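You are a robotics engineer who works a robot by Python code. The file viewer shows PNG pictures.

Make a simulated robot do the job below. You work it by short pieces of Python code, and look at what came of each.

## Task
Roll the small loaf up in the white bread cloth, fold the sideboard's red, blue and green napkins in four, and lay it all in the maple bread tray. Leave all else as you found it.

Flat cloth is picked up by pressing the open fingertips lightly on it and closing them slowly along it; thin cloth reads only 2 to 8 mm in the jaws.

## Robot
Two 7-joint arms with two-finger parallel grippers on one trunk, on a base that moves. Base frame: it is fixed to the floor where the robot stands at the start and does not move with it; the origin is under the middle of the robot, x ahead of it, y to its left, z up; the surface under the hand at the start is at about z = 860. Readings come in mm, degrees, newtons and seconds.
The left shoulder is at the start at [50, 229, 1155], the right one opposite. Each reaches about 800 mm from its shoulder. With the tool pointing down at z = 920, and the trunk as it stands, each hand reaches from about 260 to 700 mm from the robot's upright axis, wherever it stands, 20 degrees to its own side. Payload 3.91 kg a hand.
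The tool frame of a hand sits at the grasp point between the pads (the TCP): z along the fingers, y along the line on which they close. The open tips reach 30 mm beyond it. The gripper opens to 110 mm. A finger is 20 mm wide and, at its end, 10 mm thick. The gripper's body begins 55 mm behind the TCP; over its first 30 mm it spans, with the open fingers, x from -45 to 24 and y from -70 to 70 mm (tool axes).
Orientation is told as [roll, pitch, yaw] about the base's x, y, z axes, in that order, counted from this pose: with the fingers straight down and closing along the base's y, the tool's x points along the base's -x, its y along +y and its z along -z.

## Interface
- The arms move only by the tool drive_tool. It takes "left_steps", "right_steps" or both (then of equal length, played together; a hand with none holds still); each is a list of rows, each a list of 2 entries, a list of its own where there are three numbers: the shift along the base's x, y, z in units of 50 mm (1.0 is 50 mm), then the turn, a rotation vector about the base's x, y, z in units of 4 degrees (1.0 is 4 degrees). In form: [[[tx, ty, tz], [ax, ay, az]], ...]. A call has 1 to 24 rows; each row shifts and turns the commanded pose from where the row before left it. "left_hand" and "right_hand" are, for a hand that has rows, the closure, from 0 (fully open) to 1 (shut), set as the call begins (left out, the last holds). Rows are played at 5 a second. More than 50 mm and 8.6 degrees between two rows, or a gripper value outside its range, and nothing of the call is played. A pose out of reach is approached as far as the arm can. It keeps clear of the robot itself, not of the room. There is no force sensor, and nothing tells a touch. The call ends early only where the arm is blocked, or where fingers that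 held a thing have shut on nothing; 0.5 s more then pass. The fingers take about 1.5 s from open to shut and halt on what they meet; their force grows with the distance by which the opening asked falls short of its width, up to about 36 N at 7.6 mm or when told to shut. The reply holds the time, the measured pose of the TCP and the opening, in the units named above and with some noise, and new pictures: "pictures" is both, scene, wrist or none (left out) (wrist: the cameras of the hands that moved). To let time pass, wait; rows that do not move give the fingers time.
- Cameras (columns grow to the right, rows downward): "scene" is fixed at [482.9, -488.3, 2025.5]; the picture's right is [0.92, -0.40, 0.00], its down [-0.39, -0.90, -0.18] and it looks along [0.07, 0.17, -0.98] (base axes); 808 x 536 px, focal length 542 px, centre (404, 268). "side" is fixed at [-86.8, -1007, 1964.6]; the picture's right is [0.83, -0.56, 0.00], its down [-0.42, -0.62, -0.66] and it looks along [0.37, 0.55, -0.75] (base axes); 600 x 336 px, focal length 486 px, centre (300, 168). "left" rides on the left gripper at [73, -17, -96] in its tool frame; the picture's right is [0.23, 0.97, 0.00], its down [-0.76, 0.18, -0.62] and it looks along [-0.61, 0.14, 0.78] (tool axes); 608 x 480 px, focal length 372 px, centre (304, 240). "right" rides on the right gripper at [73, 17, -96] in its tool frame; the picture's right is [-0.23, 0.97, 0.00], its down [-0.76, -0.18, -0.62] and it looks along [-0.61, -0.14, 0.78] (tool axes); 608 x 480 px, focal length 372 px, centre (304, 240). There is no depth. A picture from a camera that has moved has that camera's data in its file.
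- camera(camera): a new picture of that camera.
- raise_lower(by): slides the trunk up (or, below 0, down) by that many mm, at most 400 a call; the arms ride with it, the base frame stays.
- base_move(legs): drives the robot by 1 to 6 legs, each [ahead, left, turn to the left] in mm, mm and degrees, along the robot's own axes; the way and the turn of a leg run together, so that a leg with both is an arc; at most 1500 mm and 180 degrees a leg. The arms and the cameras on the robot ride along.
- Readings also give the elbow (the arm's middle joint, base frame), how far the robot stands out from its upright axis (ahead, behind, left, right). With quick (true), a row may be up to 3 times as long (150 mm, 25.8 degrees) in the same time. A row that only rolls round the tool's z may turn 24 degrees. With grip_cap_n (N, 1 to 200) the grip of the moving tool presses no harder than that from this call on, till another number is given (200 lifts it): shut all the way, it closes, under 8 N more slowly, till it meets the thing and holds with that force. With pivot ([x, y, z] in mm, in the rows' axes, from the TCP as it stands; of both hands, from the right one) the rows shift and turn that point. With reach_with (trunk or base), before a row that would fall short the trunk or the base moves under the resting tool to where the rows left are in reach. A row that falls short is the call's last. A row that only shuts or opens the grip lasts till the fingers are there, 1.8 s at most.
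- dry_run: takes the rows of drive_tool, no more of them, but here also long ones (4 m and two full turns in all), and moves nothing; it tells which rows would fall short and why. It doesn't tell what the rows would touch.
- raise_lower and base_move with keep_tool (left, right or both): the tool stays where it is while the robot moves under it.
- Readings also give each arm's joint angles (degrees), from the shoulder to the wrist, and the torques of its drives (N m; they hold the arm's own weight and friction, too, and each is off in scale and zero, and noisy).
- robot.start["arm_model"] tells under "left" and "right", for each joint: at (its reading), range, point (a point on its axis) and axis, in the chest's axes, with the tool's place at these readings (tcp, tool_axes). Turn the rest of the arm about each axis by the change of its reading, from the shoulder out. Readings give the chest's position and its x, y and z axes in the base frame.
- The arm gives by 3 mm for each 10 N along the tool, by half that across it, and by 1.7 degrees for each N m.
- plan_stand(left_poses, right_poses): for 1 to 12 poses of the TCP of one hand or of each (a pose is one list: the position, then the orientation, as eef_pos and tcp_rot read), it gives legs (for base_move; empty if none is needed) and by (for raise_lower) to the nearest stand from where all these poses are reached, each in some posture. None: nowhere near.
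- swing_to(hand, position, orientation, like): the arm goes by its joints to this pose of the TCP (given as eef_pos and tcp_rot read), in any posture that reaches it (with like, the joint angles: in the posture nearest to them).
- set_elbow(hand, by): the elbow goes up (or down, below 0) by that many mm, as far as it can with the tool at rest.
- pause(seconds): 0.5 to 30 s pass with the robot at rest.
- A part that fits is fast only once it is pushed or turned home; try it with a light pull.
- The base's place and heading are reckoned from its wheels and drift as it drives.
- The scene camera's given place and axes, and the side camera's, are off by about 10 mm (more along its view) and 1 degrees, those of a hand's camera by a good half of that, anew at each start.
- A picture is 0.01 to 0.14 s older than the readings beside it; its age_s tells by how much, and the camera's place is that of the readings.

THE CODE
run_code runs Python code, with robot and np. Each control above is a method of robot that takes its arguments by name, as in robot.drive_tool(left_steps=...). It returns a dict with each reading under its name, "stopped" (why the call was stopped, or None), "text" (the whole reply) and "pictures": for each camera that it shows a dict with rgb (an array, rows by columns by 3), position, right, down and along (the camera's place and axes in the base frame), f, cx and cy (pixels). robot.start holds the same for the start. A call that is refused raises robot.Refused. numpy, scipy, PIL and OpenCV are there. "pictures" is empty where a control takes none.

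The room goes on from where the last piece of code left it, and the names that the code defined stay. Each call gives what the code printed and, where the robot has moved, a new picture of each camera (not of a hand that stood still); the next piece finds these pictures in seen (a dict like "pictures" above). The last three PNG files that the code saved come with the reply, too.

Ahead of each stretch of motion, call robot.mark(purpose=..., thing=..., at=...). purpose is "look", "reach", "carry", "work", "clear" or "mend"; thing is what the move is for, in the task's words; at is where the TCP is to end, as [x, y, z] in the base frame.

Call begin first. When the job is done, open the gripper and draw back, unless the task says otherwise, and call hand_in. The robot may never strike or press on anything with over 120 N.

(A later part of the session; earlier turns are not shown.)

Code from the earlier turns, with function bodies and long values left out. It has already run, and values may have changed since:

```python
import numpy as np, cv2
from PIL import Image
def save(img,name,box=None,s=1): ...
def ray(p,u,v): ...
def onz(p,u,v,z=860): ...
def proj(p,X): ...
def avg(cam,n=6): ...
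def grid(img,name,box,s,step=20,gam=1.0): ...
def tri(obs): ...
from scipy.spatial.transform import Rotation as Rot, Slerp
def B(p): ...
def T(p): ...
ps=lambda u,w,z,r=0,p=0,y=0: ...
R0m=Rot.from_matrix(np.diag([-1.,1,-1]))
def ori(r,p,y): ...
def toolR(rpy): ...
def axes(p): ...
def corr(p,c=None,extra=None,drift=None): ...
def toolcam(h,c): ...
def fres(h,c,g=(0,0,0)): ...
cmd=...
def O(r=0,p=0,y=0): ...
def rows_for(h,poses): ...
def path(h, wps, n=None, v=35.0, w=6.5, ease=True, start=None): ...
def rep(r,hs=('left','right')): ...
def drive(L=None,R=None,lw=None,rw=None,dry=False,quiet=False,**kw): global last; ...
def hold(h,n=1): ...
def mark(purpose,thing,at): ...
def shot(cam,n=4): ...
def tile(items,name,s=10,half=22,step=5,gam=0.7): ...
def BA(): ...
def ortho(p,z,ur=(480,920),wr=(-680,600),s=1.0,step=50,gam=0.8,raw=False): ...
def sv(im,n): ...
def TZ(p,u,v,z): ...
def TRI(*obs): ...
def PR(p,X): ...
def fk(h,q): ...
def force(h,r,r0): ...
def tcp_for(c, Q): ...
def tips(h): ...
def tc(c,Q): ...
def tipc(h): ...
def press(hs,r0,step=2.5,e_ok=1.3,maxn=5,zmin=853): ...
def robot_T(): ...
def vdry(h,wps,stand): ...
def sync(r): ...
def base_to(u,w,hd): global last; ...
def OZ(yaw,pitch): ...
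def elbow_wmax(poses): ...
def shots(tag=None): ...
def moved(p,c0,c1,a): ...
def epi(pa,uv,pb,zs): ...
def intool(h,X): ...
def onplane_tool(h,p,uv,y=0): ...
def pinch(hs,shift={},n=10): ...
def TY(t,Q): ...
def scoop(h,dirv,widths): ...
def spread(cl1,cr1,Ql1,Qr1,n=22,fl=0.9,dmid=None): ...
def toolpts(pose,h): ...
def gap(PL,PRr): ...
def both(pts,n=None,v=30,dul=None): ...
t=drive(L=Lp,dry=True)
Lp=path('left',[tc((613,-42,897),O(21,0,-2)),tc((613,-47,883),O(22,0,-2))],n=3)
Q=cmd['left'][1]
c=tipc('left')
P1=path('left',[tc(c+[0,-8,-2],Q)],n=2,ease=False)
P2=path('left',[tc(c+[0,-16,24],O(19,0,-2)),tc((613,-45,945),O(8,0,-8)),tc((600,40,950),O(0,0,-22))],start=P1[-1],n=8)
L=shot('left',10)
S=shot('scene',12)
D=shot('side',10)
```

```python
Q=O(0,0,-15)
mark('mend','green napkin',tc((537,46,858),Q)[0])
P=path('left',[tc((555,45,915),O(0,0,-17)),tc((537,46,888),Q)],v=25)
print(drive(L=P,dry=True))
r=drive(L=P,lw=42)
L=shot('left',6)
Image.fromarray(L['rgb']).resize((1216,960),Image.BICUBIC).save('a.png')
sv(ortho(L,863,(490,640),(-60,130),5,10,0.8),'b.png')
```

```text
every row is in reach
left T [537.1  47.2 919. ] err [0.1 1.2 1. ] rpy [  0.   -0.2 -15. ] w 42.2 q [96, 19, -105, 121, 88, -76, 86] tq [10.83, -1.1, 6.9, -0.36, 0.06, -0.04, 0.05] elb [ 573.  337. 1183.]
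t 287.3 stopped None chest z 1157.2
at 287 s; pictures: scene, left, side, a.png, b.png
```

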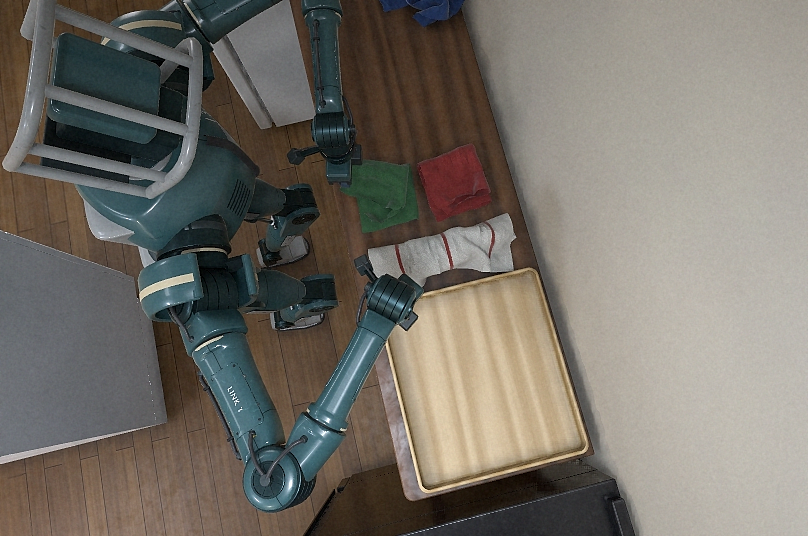

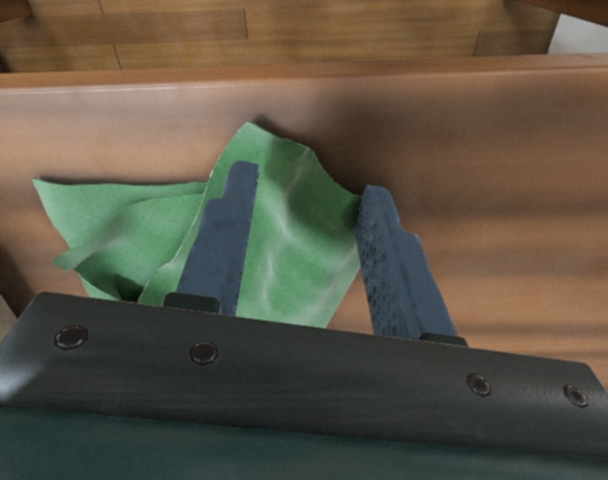

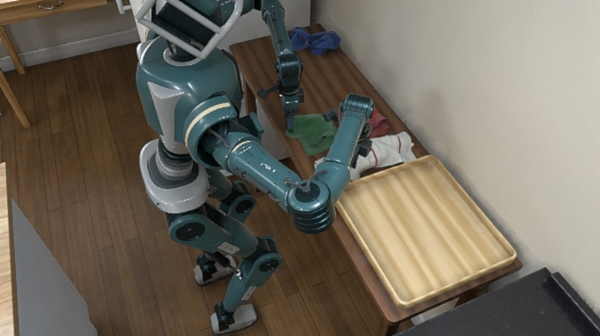

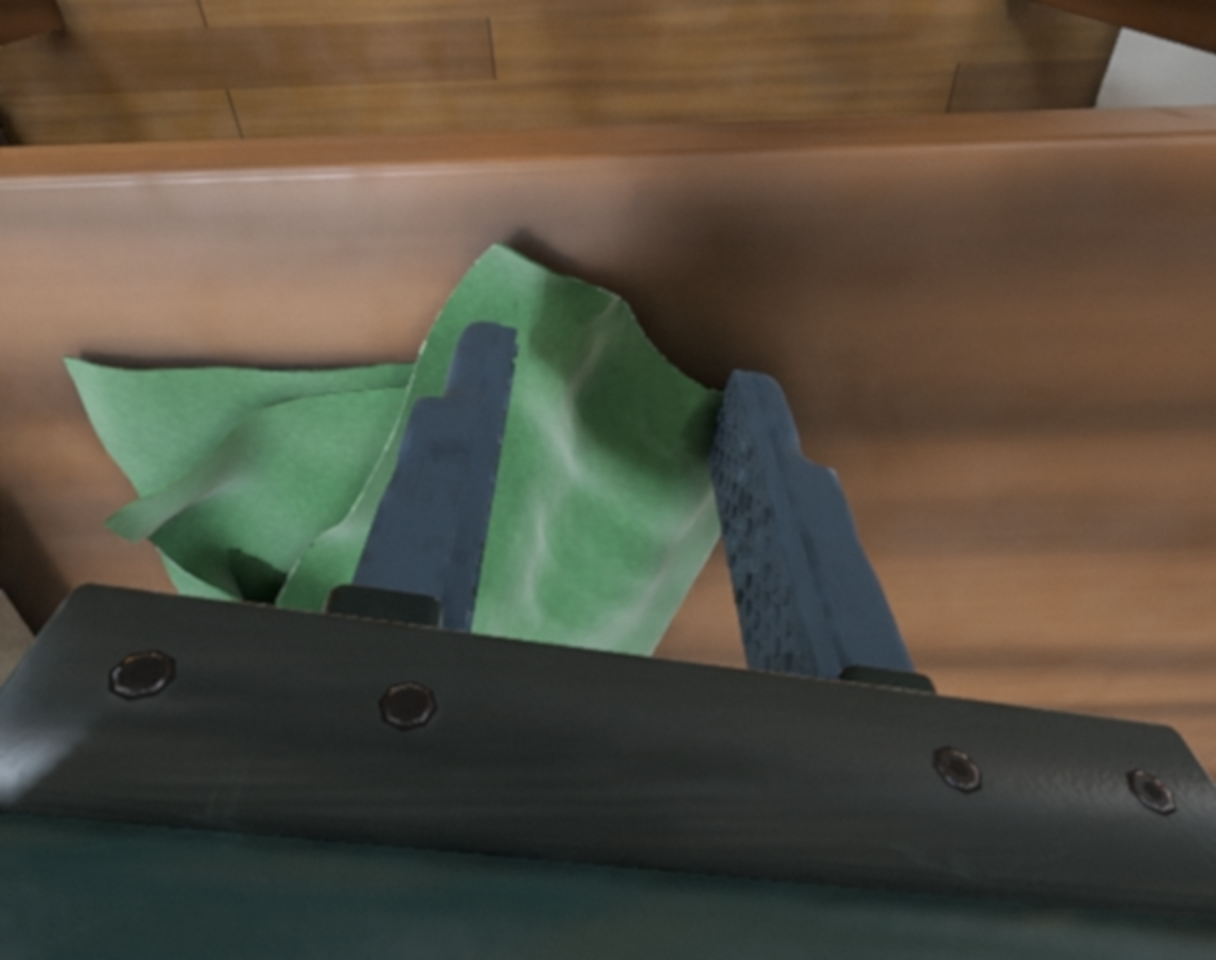

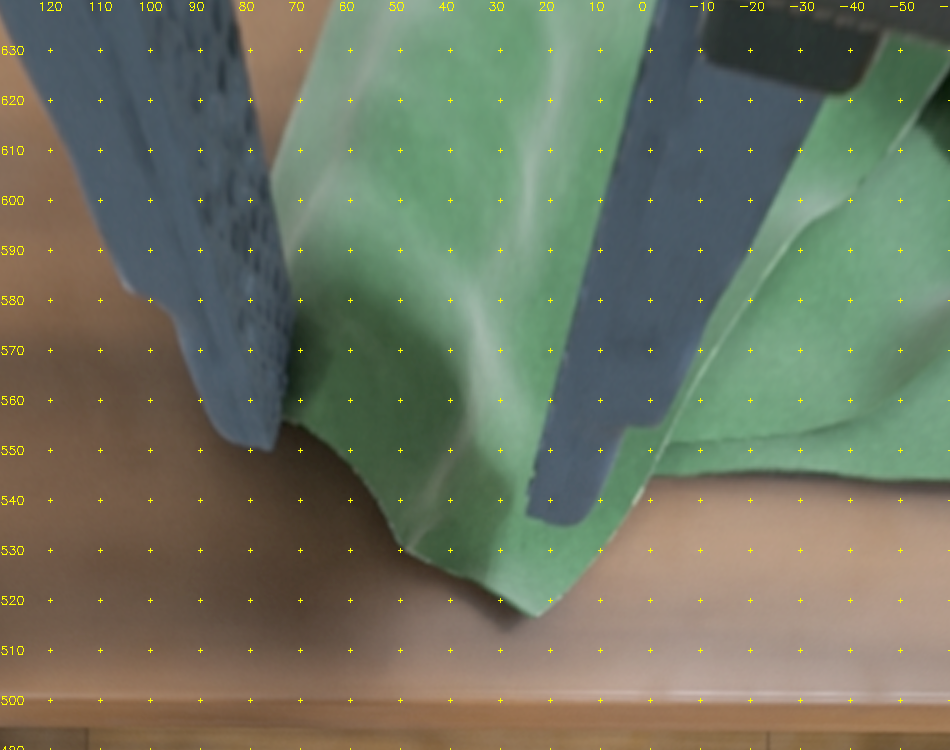

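```python
def QT(yaw,t): return Rot.from_euler('z',yaw,degrees=True)*Rot.from_euler('y',t,degrees=True)
Q=QT(-25,-18)
print(np.round((Q*R0m).apply([0,0,1]),2),np.round((O(0,-18,-25)*R0m).apply([0,0,1]),2))
P=path('left',[(tcp_for((530.5,34,880),Q),Q),(tcp_for((530.5,34,864),Q),Q)],n=7)
P2=path('left',[(tcp_for((531,0,856),QT(-17,-18)),QT(-17,-18)),(tcp_for((535,-32,856),QT(-8,-18)),QT(-8,-18)),(tcp_for((541,-58,856),QT(0,-18)),QT(0,-18))],n=8,start=P[-1])
t=drive(L=P+P2,dry=True); print(t)
if t.startswith('every'):
    mark('mend','green napkin',P[-1][0])
    r0=drive(L=P,lw=0,grip_cap_n=200)
    r=press(['left'],r0,step=2.5,e_ok=1.5,maxn=4)
    L=shot('left',4); Image.fromarray(L['rgb']).resize((1216,960),Image.BICUBIC).save('a.png')
```

```text
[ 0.28 -0.13 -0.95] [ 0.28 -0.13 -0.95]
every row is in reach
left T [531.   34.6 897. ] err [0.2 0.7 1.4] rpy [ -0.1 -18.3 -24.9] w 1.7 q [95, 17, -112, 131, 61, -72, 95] tq [9.45, -1.45, 6.01, -0.22, -0.09, -0.1, 0.02] elb [ 576.  327. 1176.]
t 289.0 stopped None chest z 1156.8
left tip z 861.5 F [-0.3  0.7  3.7] err [-0.3  0.8  2.6]
at 289 s; pictures: scene, left, side, a.png
```

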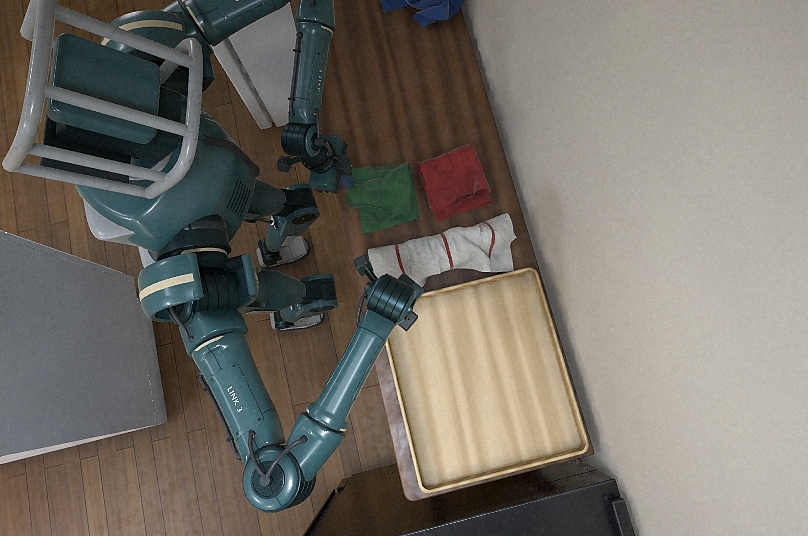

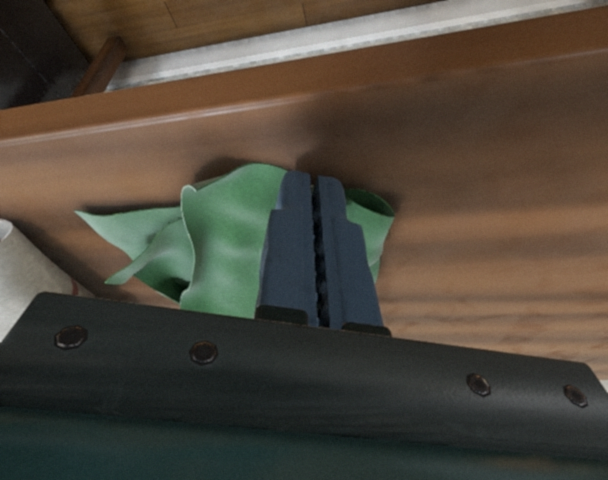

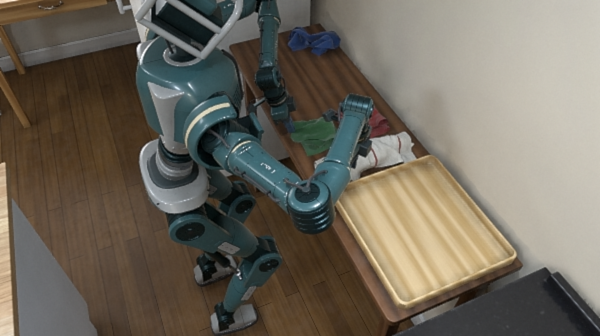

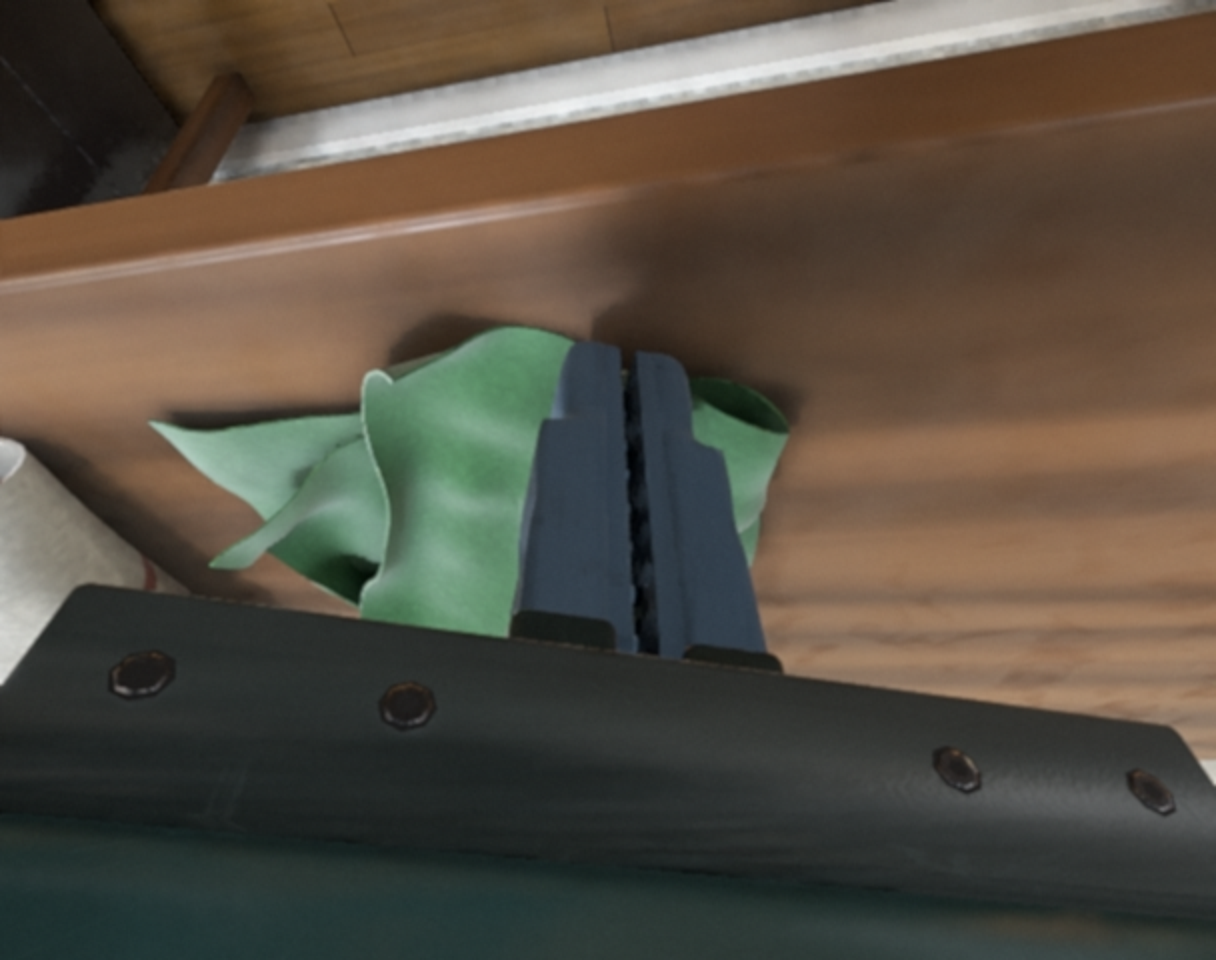

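```python
L=shot('left',8); S=shot('scene',12); D=shot('side',10)
sv(ortho(S,868,(490,720),(-120,140),4,20,0.6),'a.png')
sv(ortho(L,863,(490,640),(-100,110),5,10,0.8),'b.png')
grid(D['rgb'],'c.png',(270,90,350,170),12,10,0.7)
```

```text
at 289 s; pictures: a.png, b.png, c.png
```

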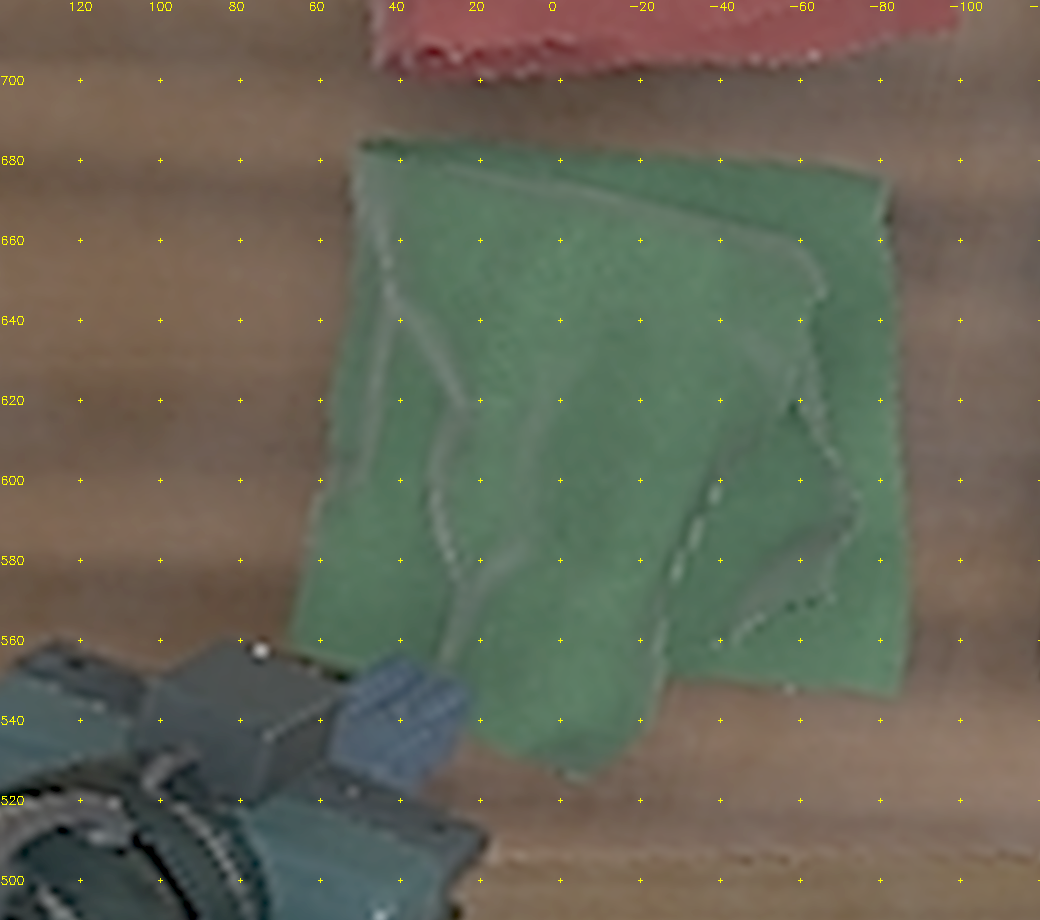

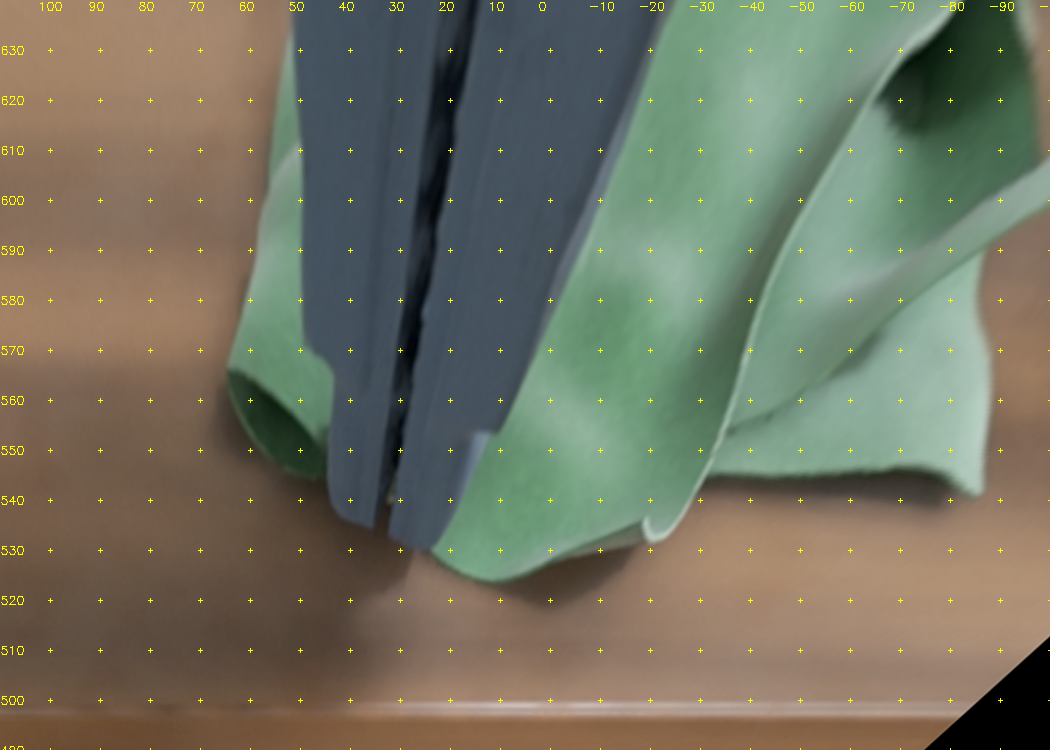

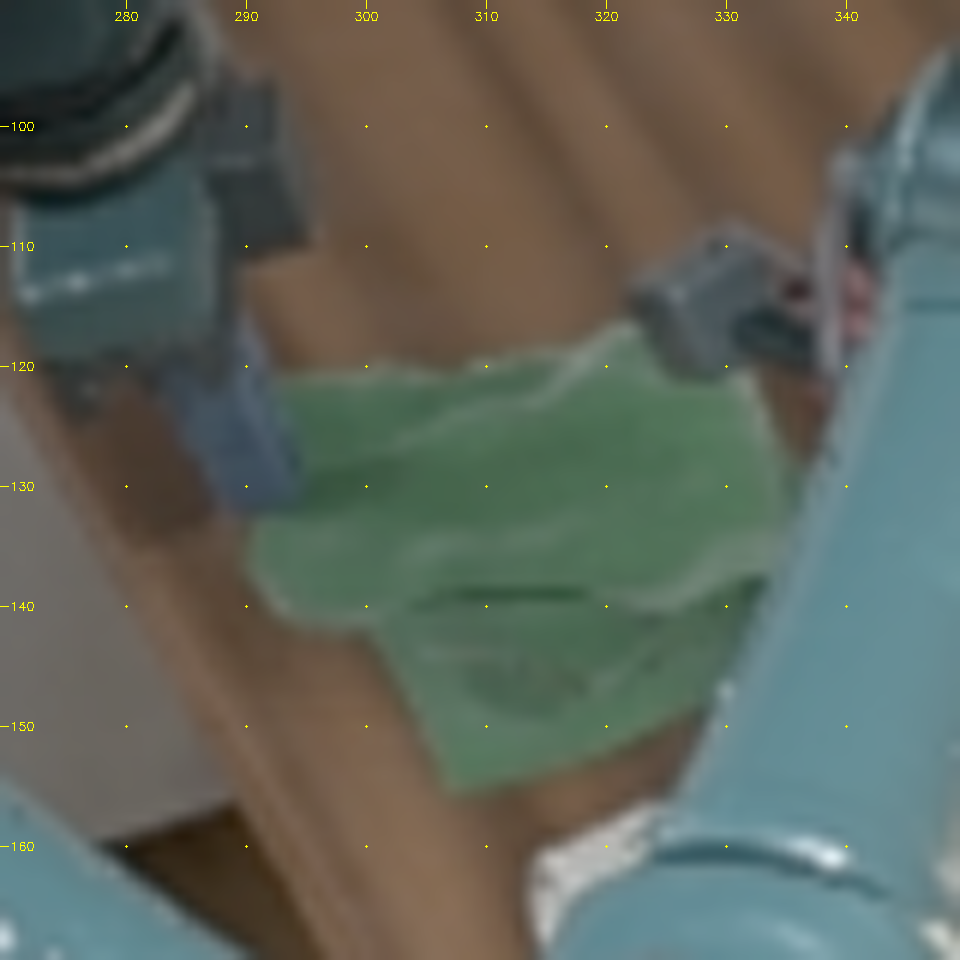

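```python
P=path('left',[(tcp_for((534,12,863),QT(-19,-18)),QT(-19,-18)),(tcp_for((537,-8,863),QT(-13,-18)),QT(-13,-18))],n=6)
mark('mend','green napkin',P[-1][0])
r=drive(L=P); print(force('left',r,r0).round(1))
L=shot('left',8); S=shot('scene',12); D=shot('side',10)
sv(ortho(S,868,(490,720),(-120,140),4,20,0.6),'a.png')
Image.fromarray(L['rgb']).resize((1216,960),Image.BICUBIC).save('b.png')
```

```text
left T [536.8  -7.1 896. ] err [-0.4  1.   1.4] rpy [  0.1 -18.1 -13.4] w 1.7 q [92, 8, -108, 122, 64, -78, 106] tq [9.19, -1.13, 6.4, -0.53, -0.09, -0.03, 0.09] elb [ 584.  275. 1162.]
t 290.9 stopped None chest z 1156.7
[-0.6  0.6  0.4]
at 291 s; pictures: scene, left, side, a.png, b.png
```

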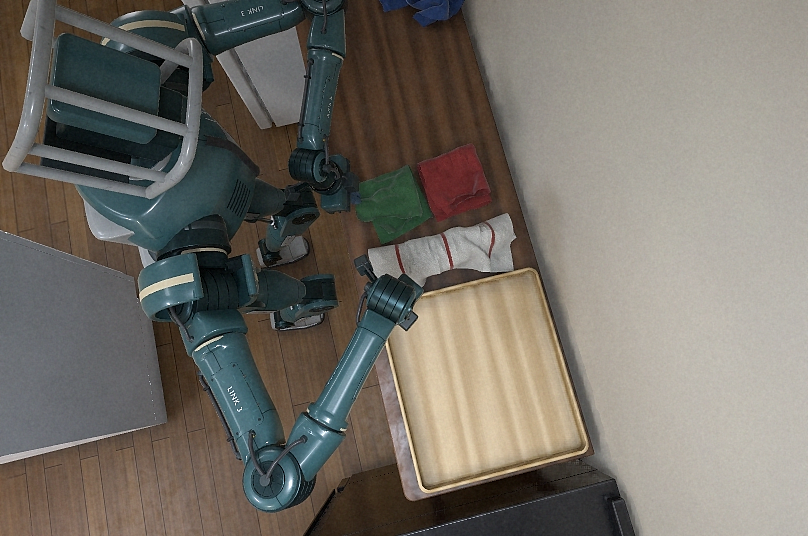

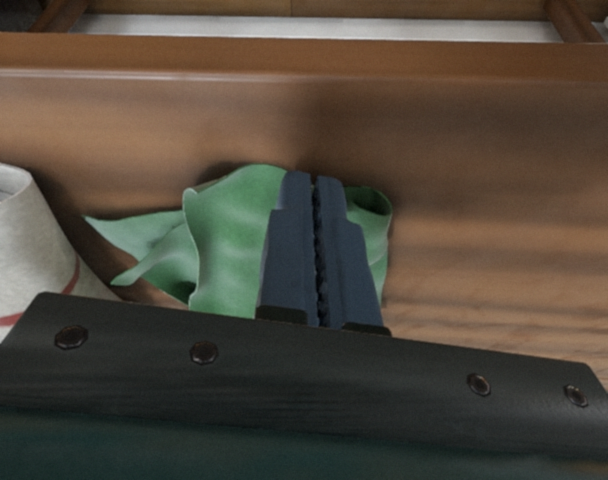

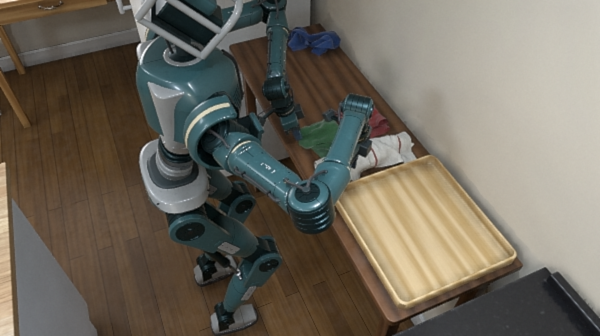

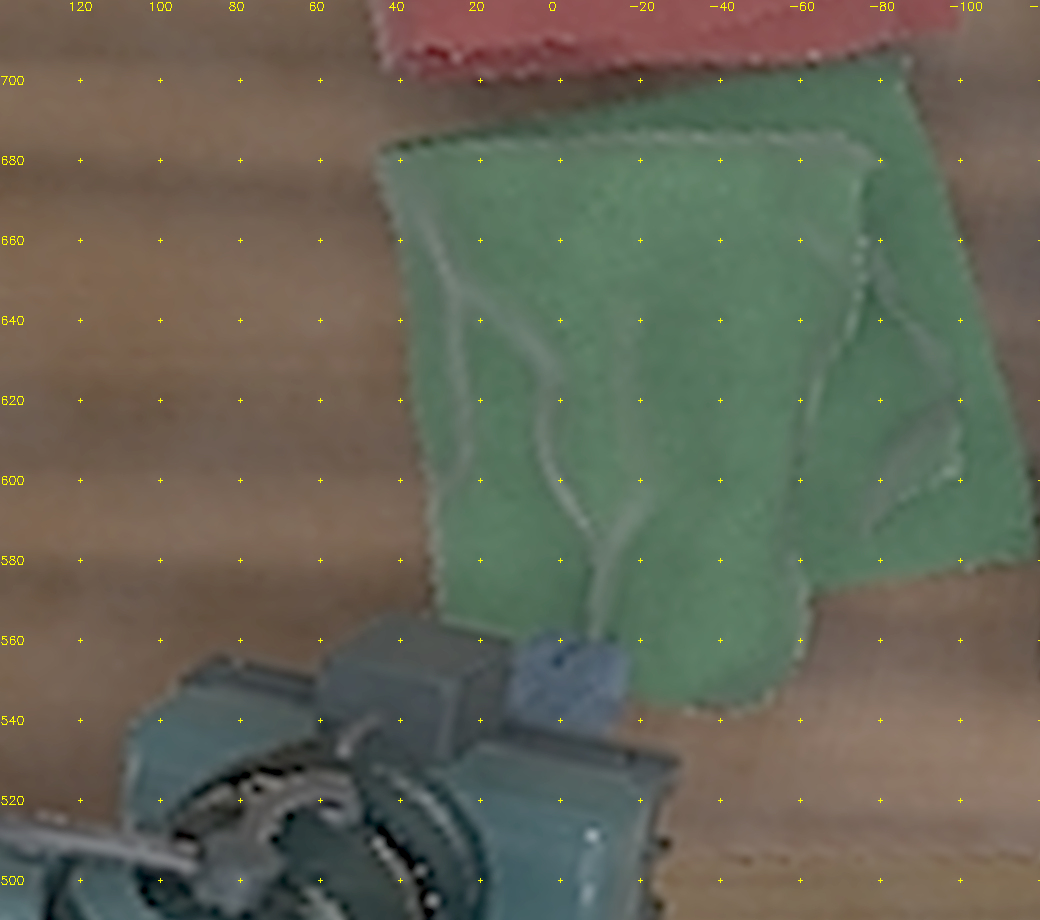

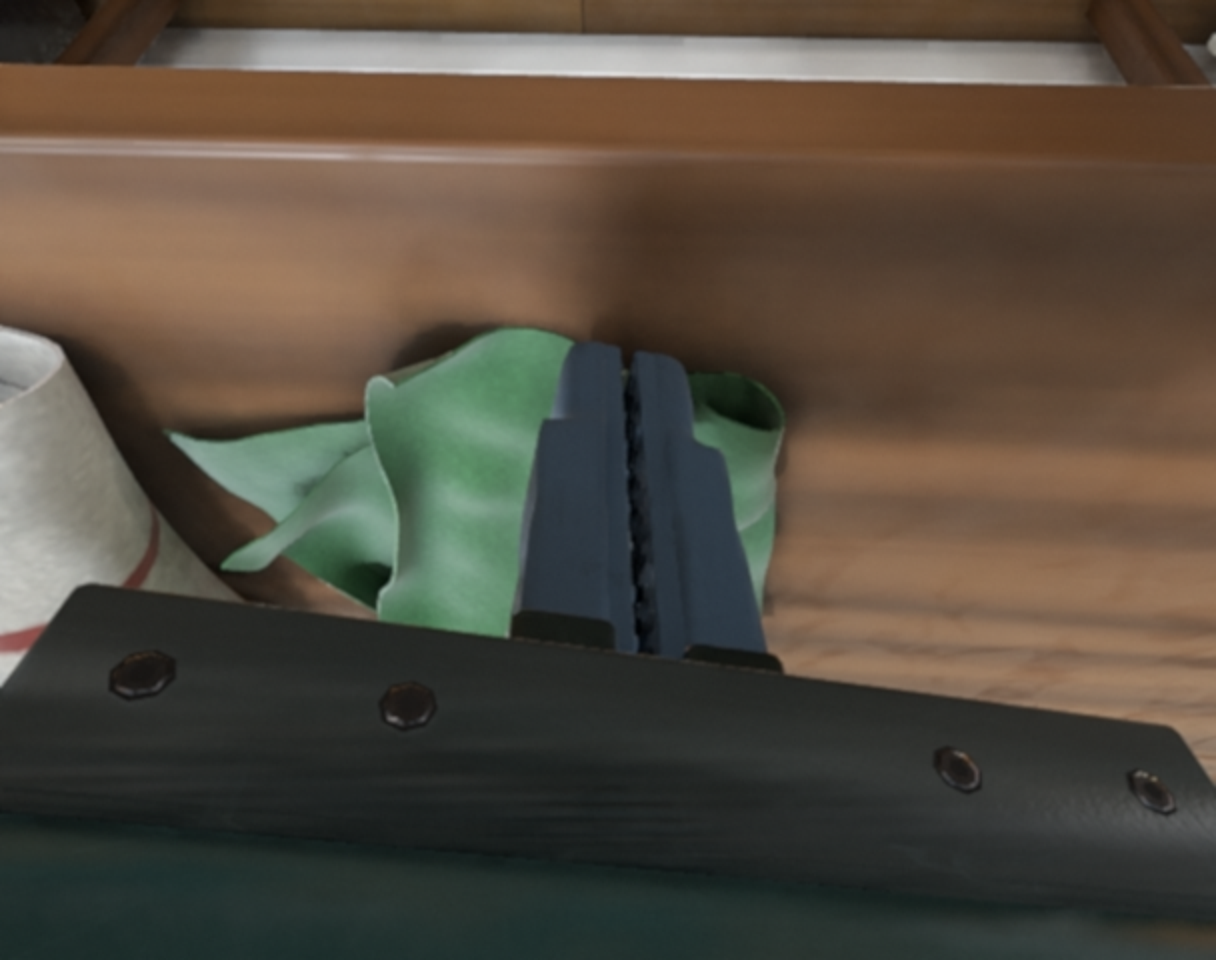

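```python
P=path('left',[(tcp_for((534,16,862.5),QT(-18,-18)),QT(-18,-18)),(tcp_for((533,46,862.5),QT(-23,-18)),QT(-23,-18))],n=7)
mark('mend','green napkin',P[-1][0])
r=drive(L=P,quiet=True)
Q=O(0,-6,-8)
P=path('left',[(tcp_for((528,48,895),QT(-22,-17)),QT(-22,-17)),tc((555,15,915),O(0,-9,-12)),tc((565,0,908),Q)],n=7)
r=drive(L=P[:2],quiet=True); r=drive(L=P[2:],lw=40)
L=shot('left',8); S=shot('scene',12); D=shot('side',10)
sv(ortho(S,868,(490,720),(-120,140),4,20,0.6),'a.png')
Image.fromarray(L['rgb']).resize((1216,960),Image.BICUBIC).save('b.png')
sv(ortho(L,868,(490,690),(-110,110),4.5,10,0.8),'c.png')
```

```text
left T [5.617e+02 7.000e-01 9.383e+02] err [-0.2  0.2  0.5] rpy [ 0.1 -5.9 -7.9] w 39.6 q [98, 11, -102, 114, 87, -78, 95] tq [11.53, -0.05, 7.32, -0.77, -0.09, -0.05, 0.08] elb [ 581.  294. 1193.]
t 294.9 stopped None chest z 1156.7
at 295 s; pictures: scene, left, side, a.png, b.png, c.png
```

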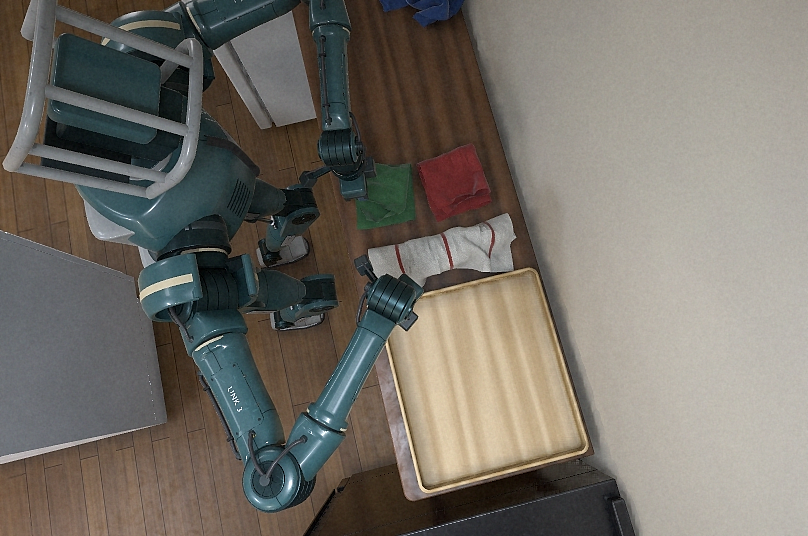

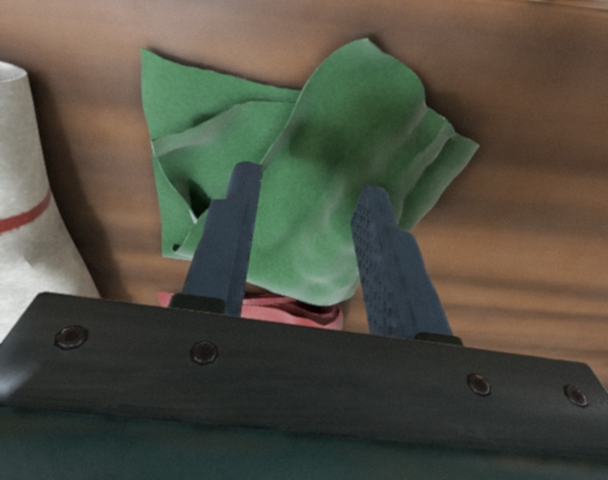

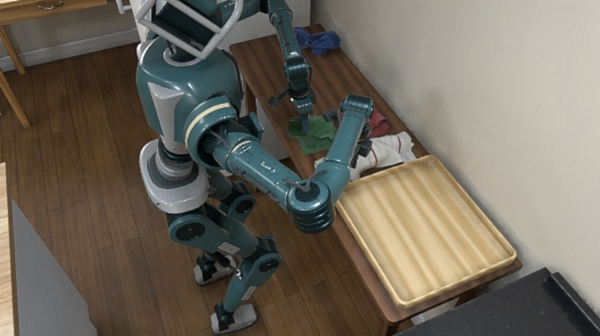

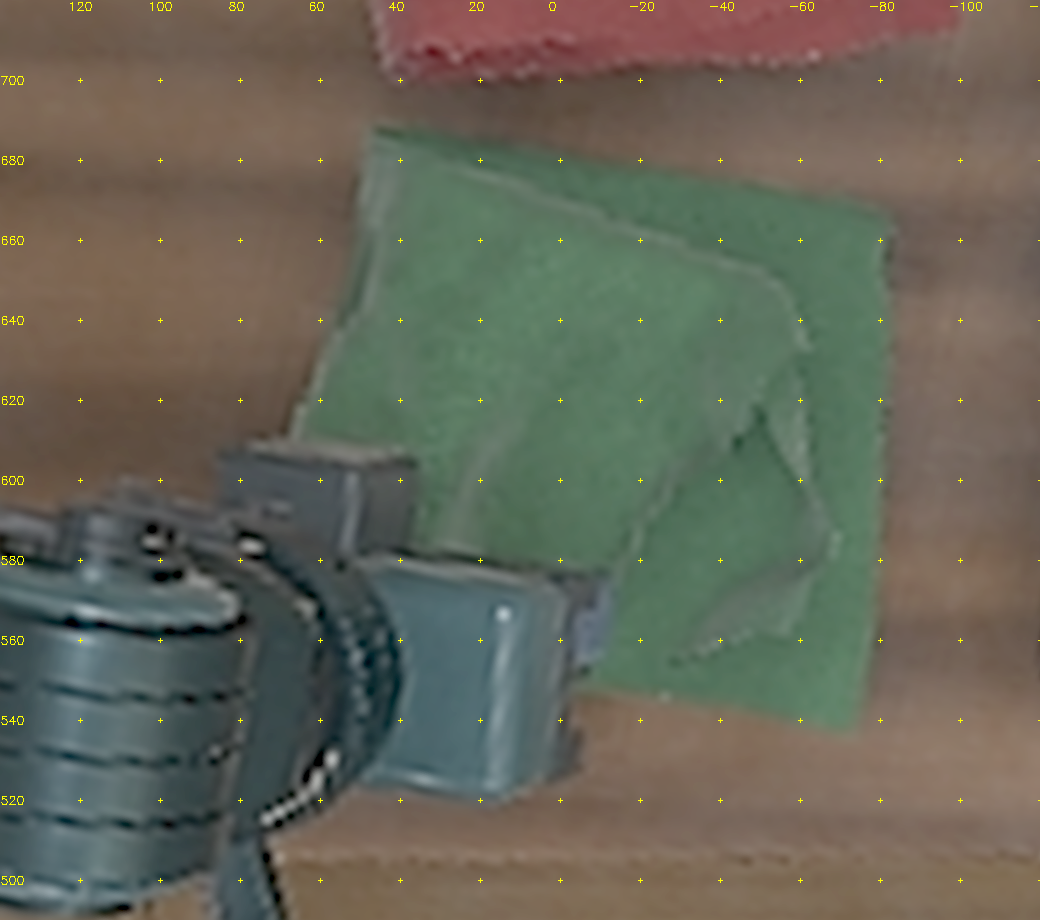

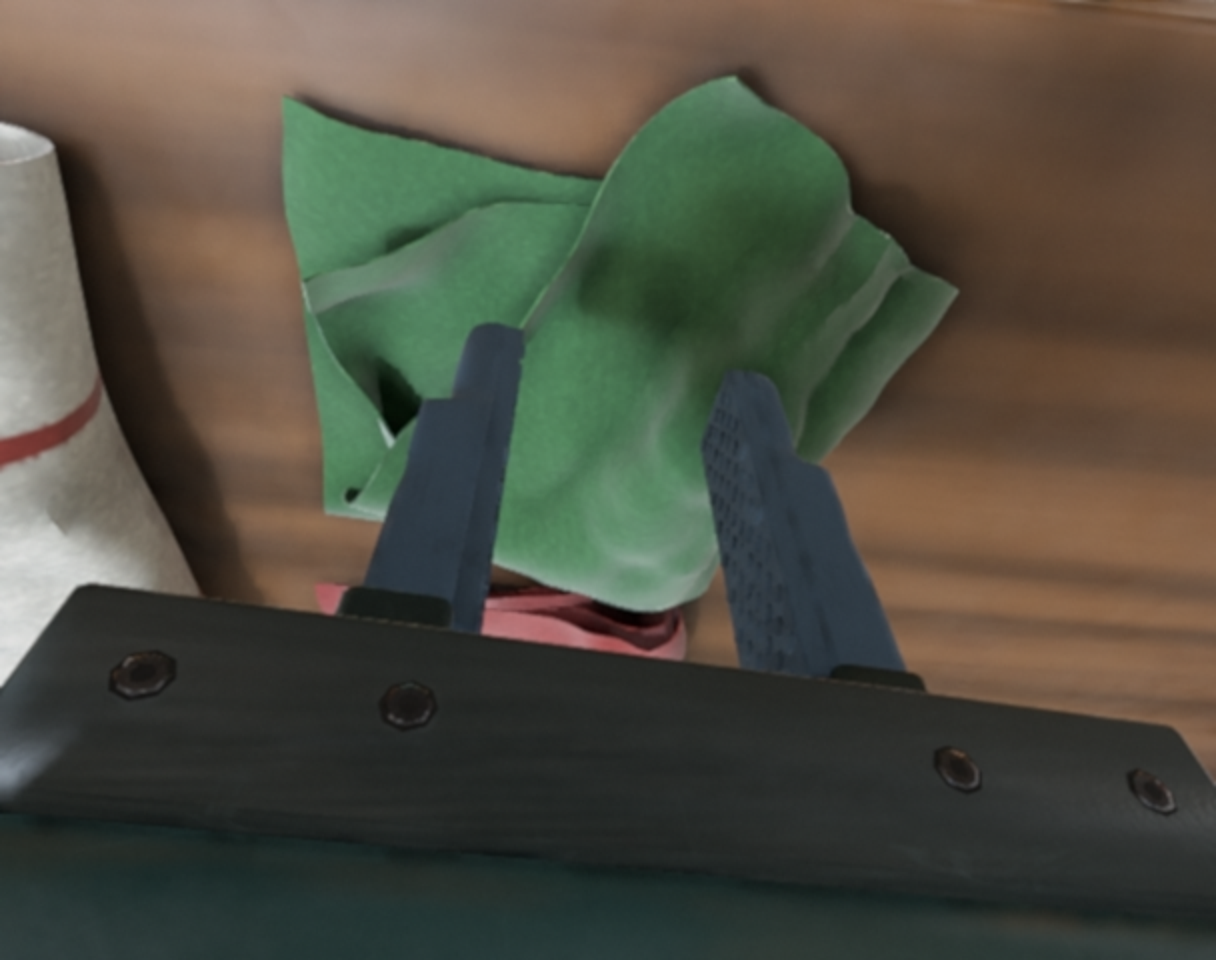

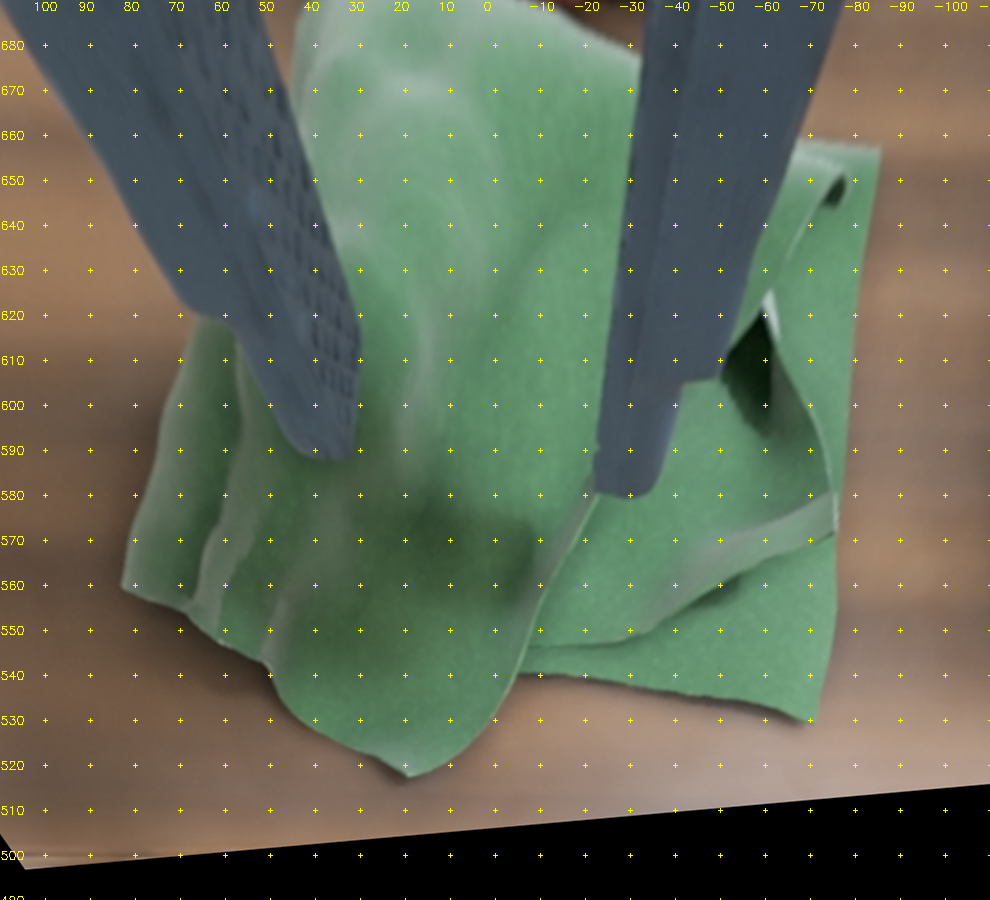

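```python
Q=O(0,0,0)
P=path('left',[tc((535,14,897),O(0,-1,-1)),tc((529,15,885),Q),tc((529,15,863),Q)],n=6)
t=drive(L=P,dry=True); print(t)
mark('mend','green napkin',P[-1][0])
r0=drive(L=P,lw=44,quiet=True)
r=press(['left'],r0,step=2.5,e_ok=1.5,maxn=4)
L=shot('left',4); Image.fromarray(L['rgb']).resize((1216,960),Image.BICUBIC).save('a.png')
```

```text
every row is in reach
left tip z 860.5 F [0.3 2.  2.8] err [-0.1  0.9  1.2]
left tip z 858.0 F [0.3 2.1 3.6] err [-0.1  1.   1.5]
at 298 s; pictures: scene, left, side, a.png
```

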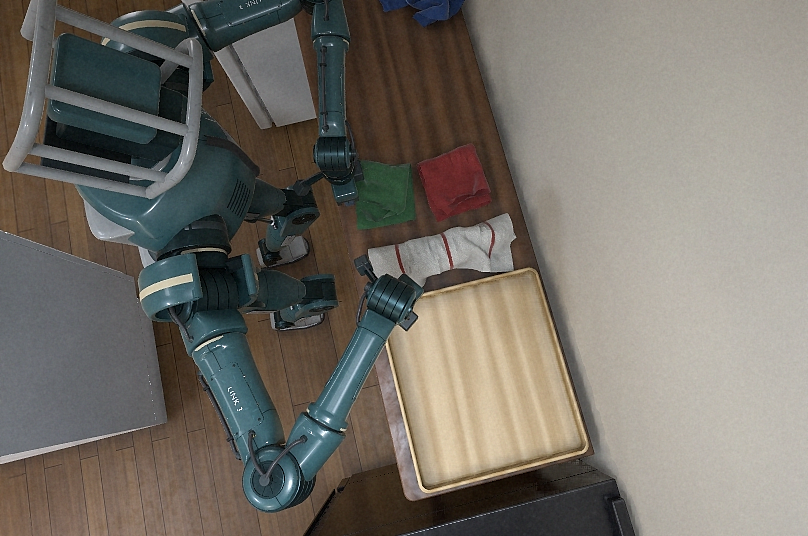

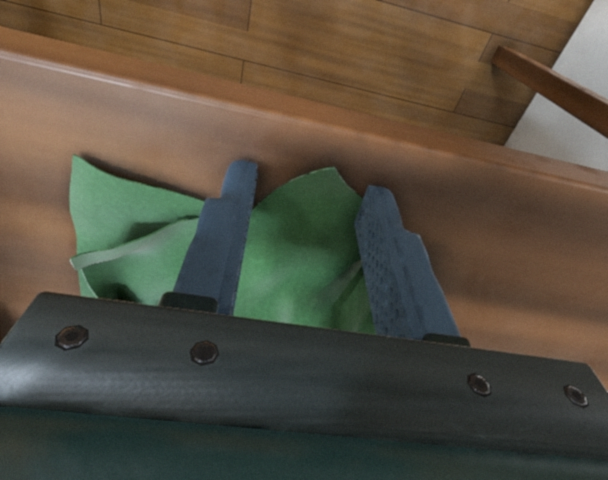

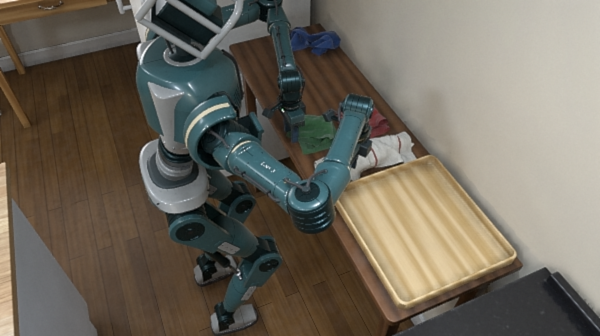

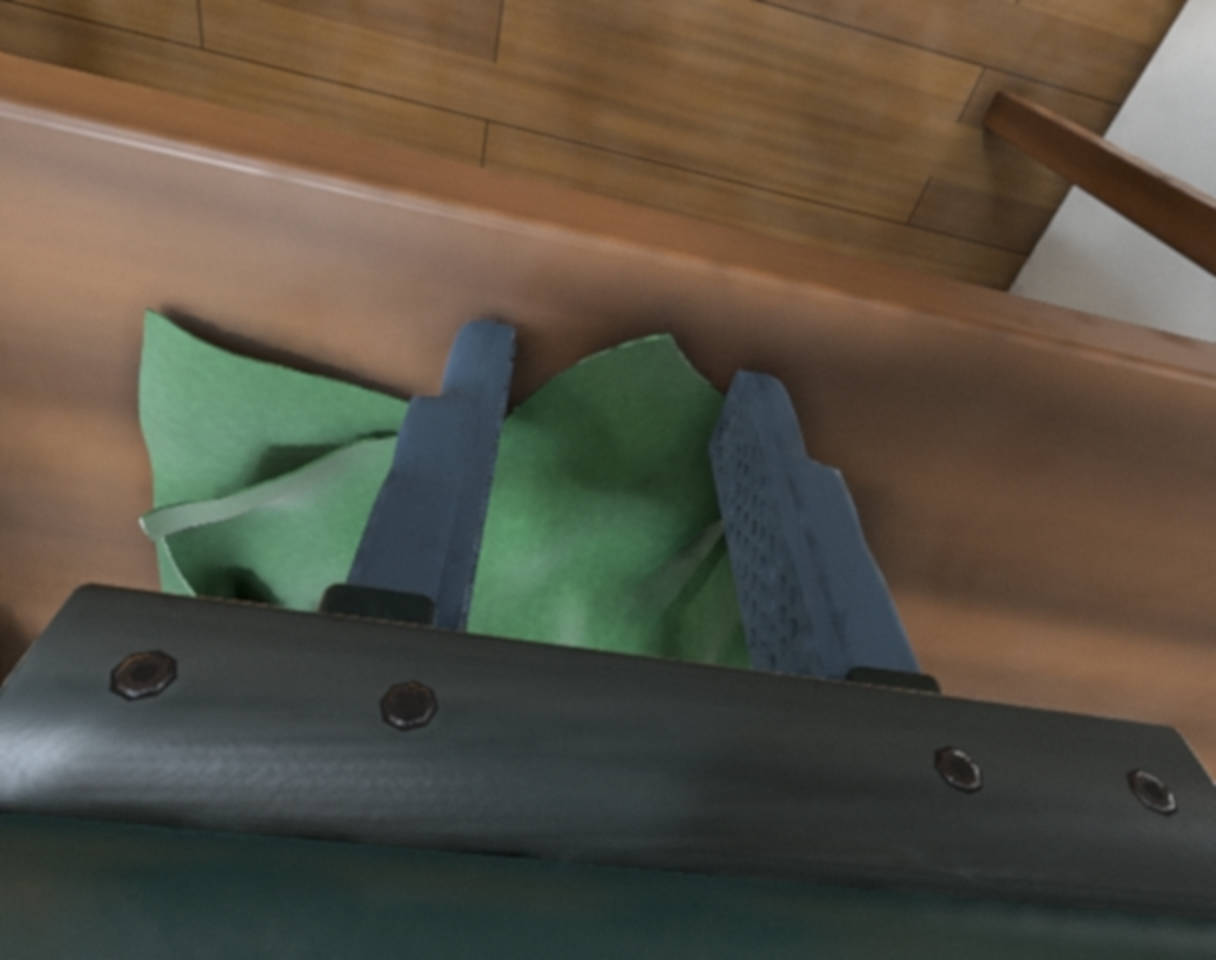

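```python
cmd['left'][0]=cmd['left'][0]
p0=cmd['left'][0].copy()
for i,w in enumerate([34,24,14,0]):
    r=drive(L=path('left',[(p0+[min(i+1,3),0,-0.8],None)],n=1),lw=w,grip_cap_n=200,quiet=True)
if r['left_gripper_width']>4: r=drive(L=hold('left',2),quiet=True)
rep(r,['left'])
L=shot('left',4); Image.fromarray(L['rgb']).resize((1216,960),Image.BICUBIC).save('a.png')
```

```text
left T [531.7  15.8 889.5] err [-0.3  0.8  2.3] rpy [-0.1 -0.2  0.2] w 2.6 q [91, 13, -106, 116, 84, -75, 104] tq [10.27, -1.29, 6.63, -0.29, 0.04, 0.1, 0.03] elb [ 582.  301. 1157.]
t 304.7 stopped None chest z 1156.7
at 305 s; pictures: scene, left, side, a.png
```

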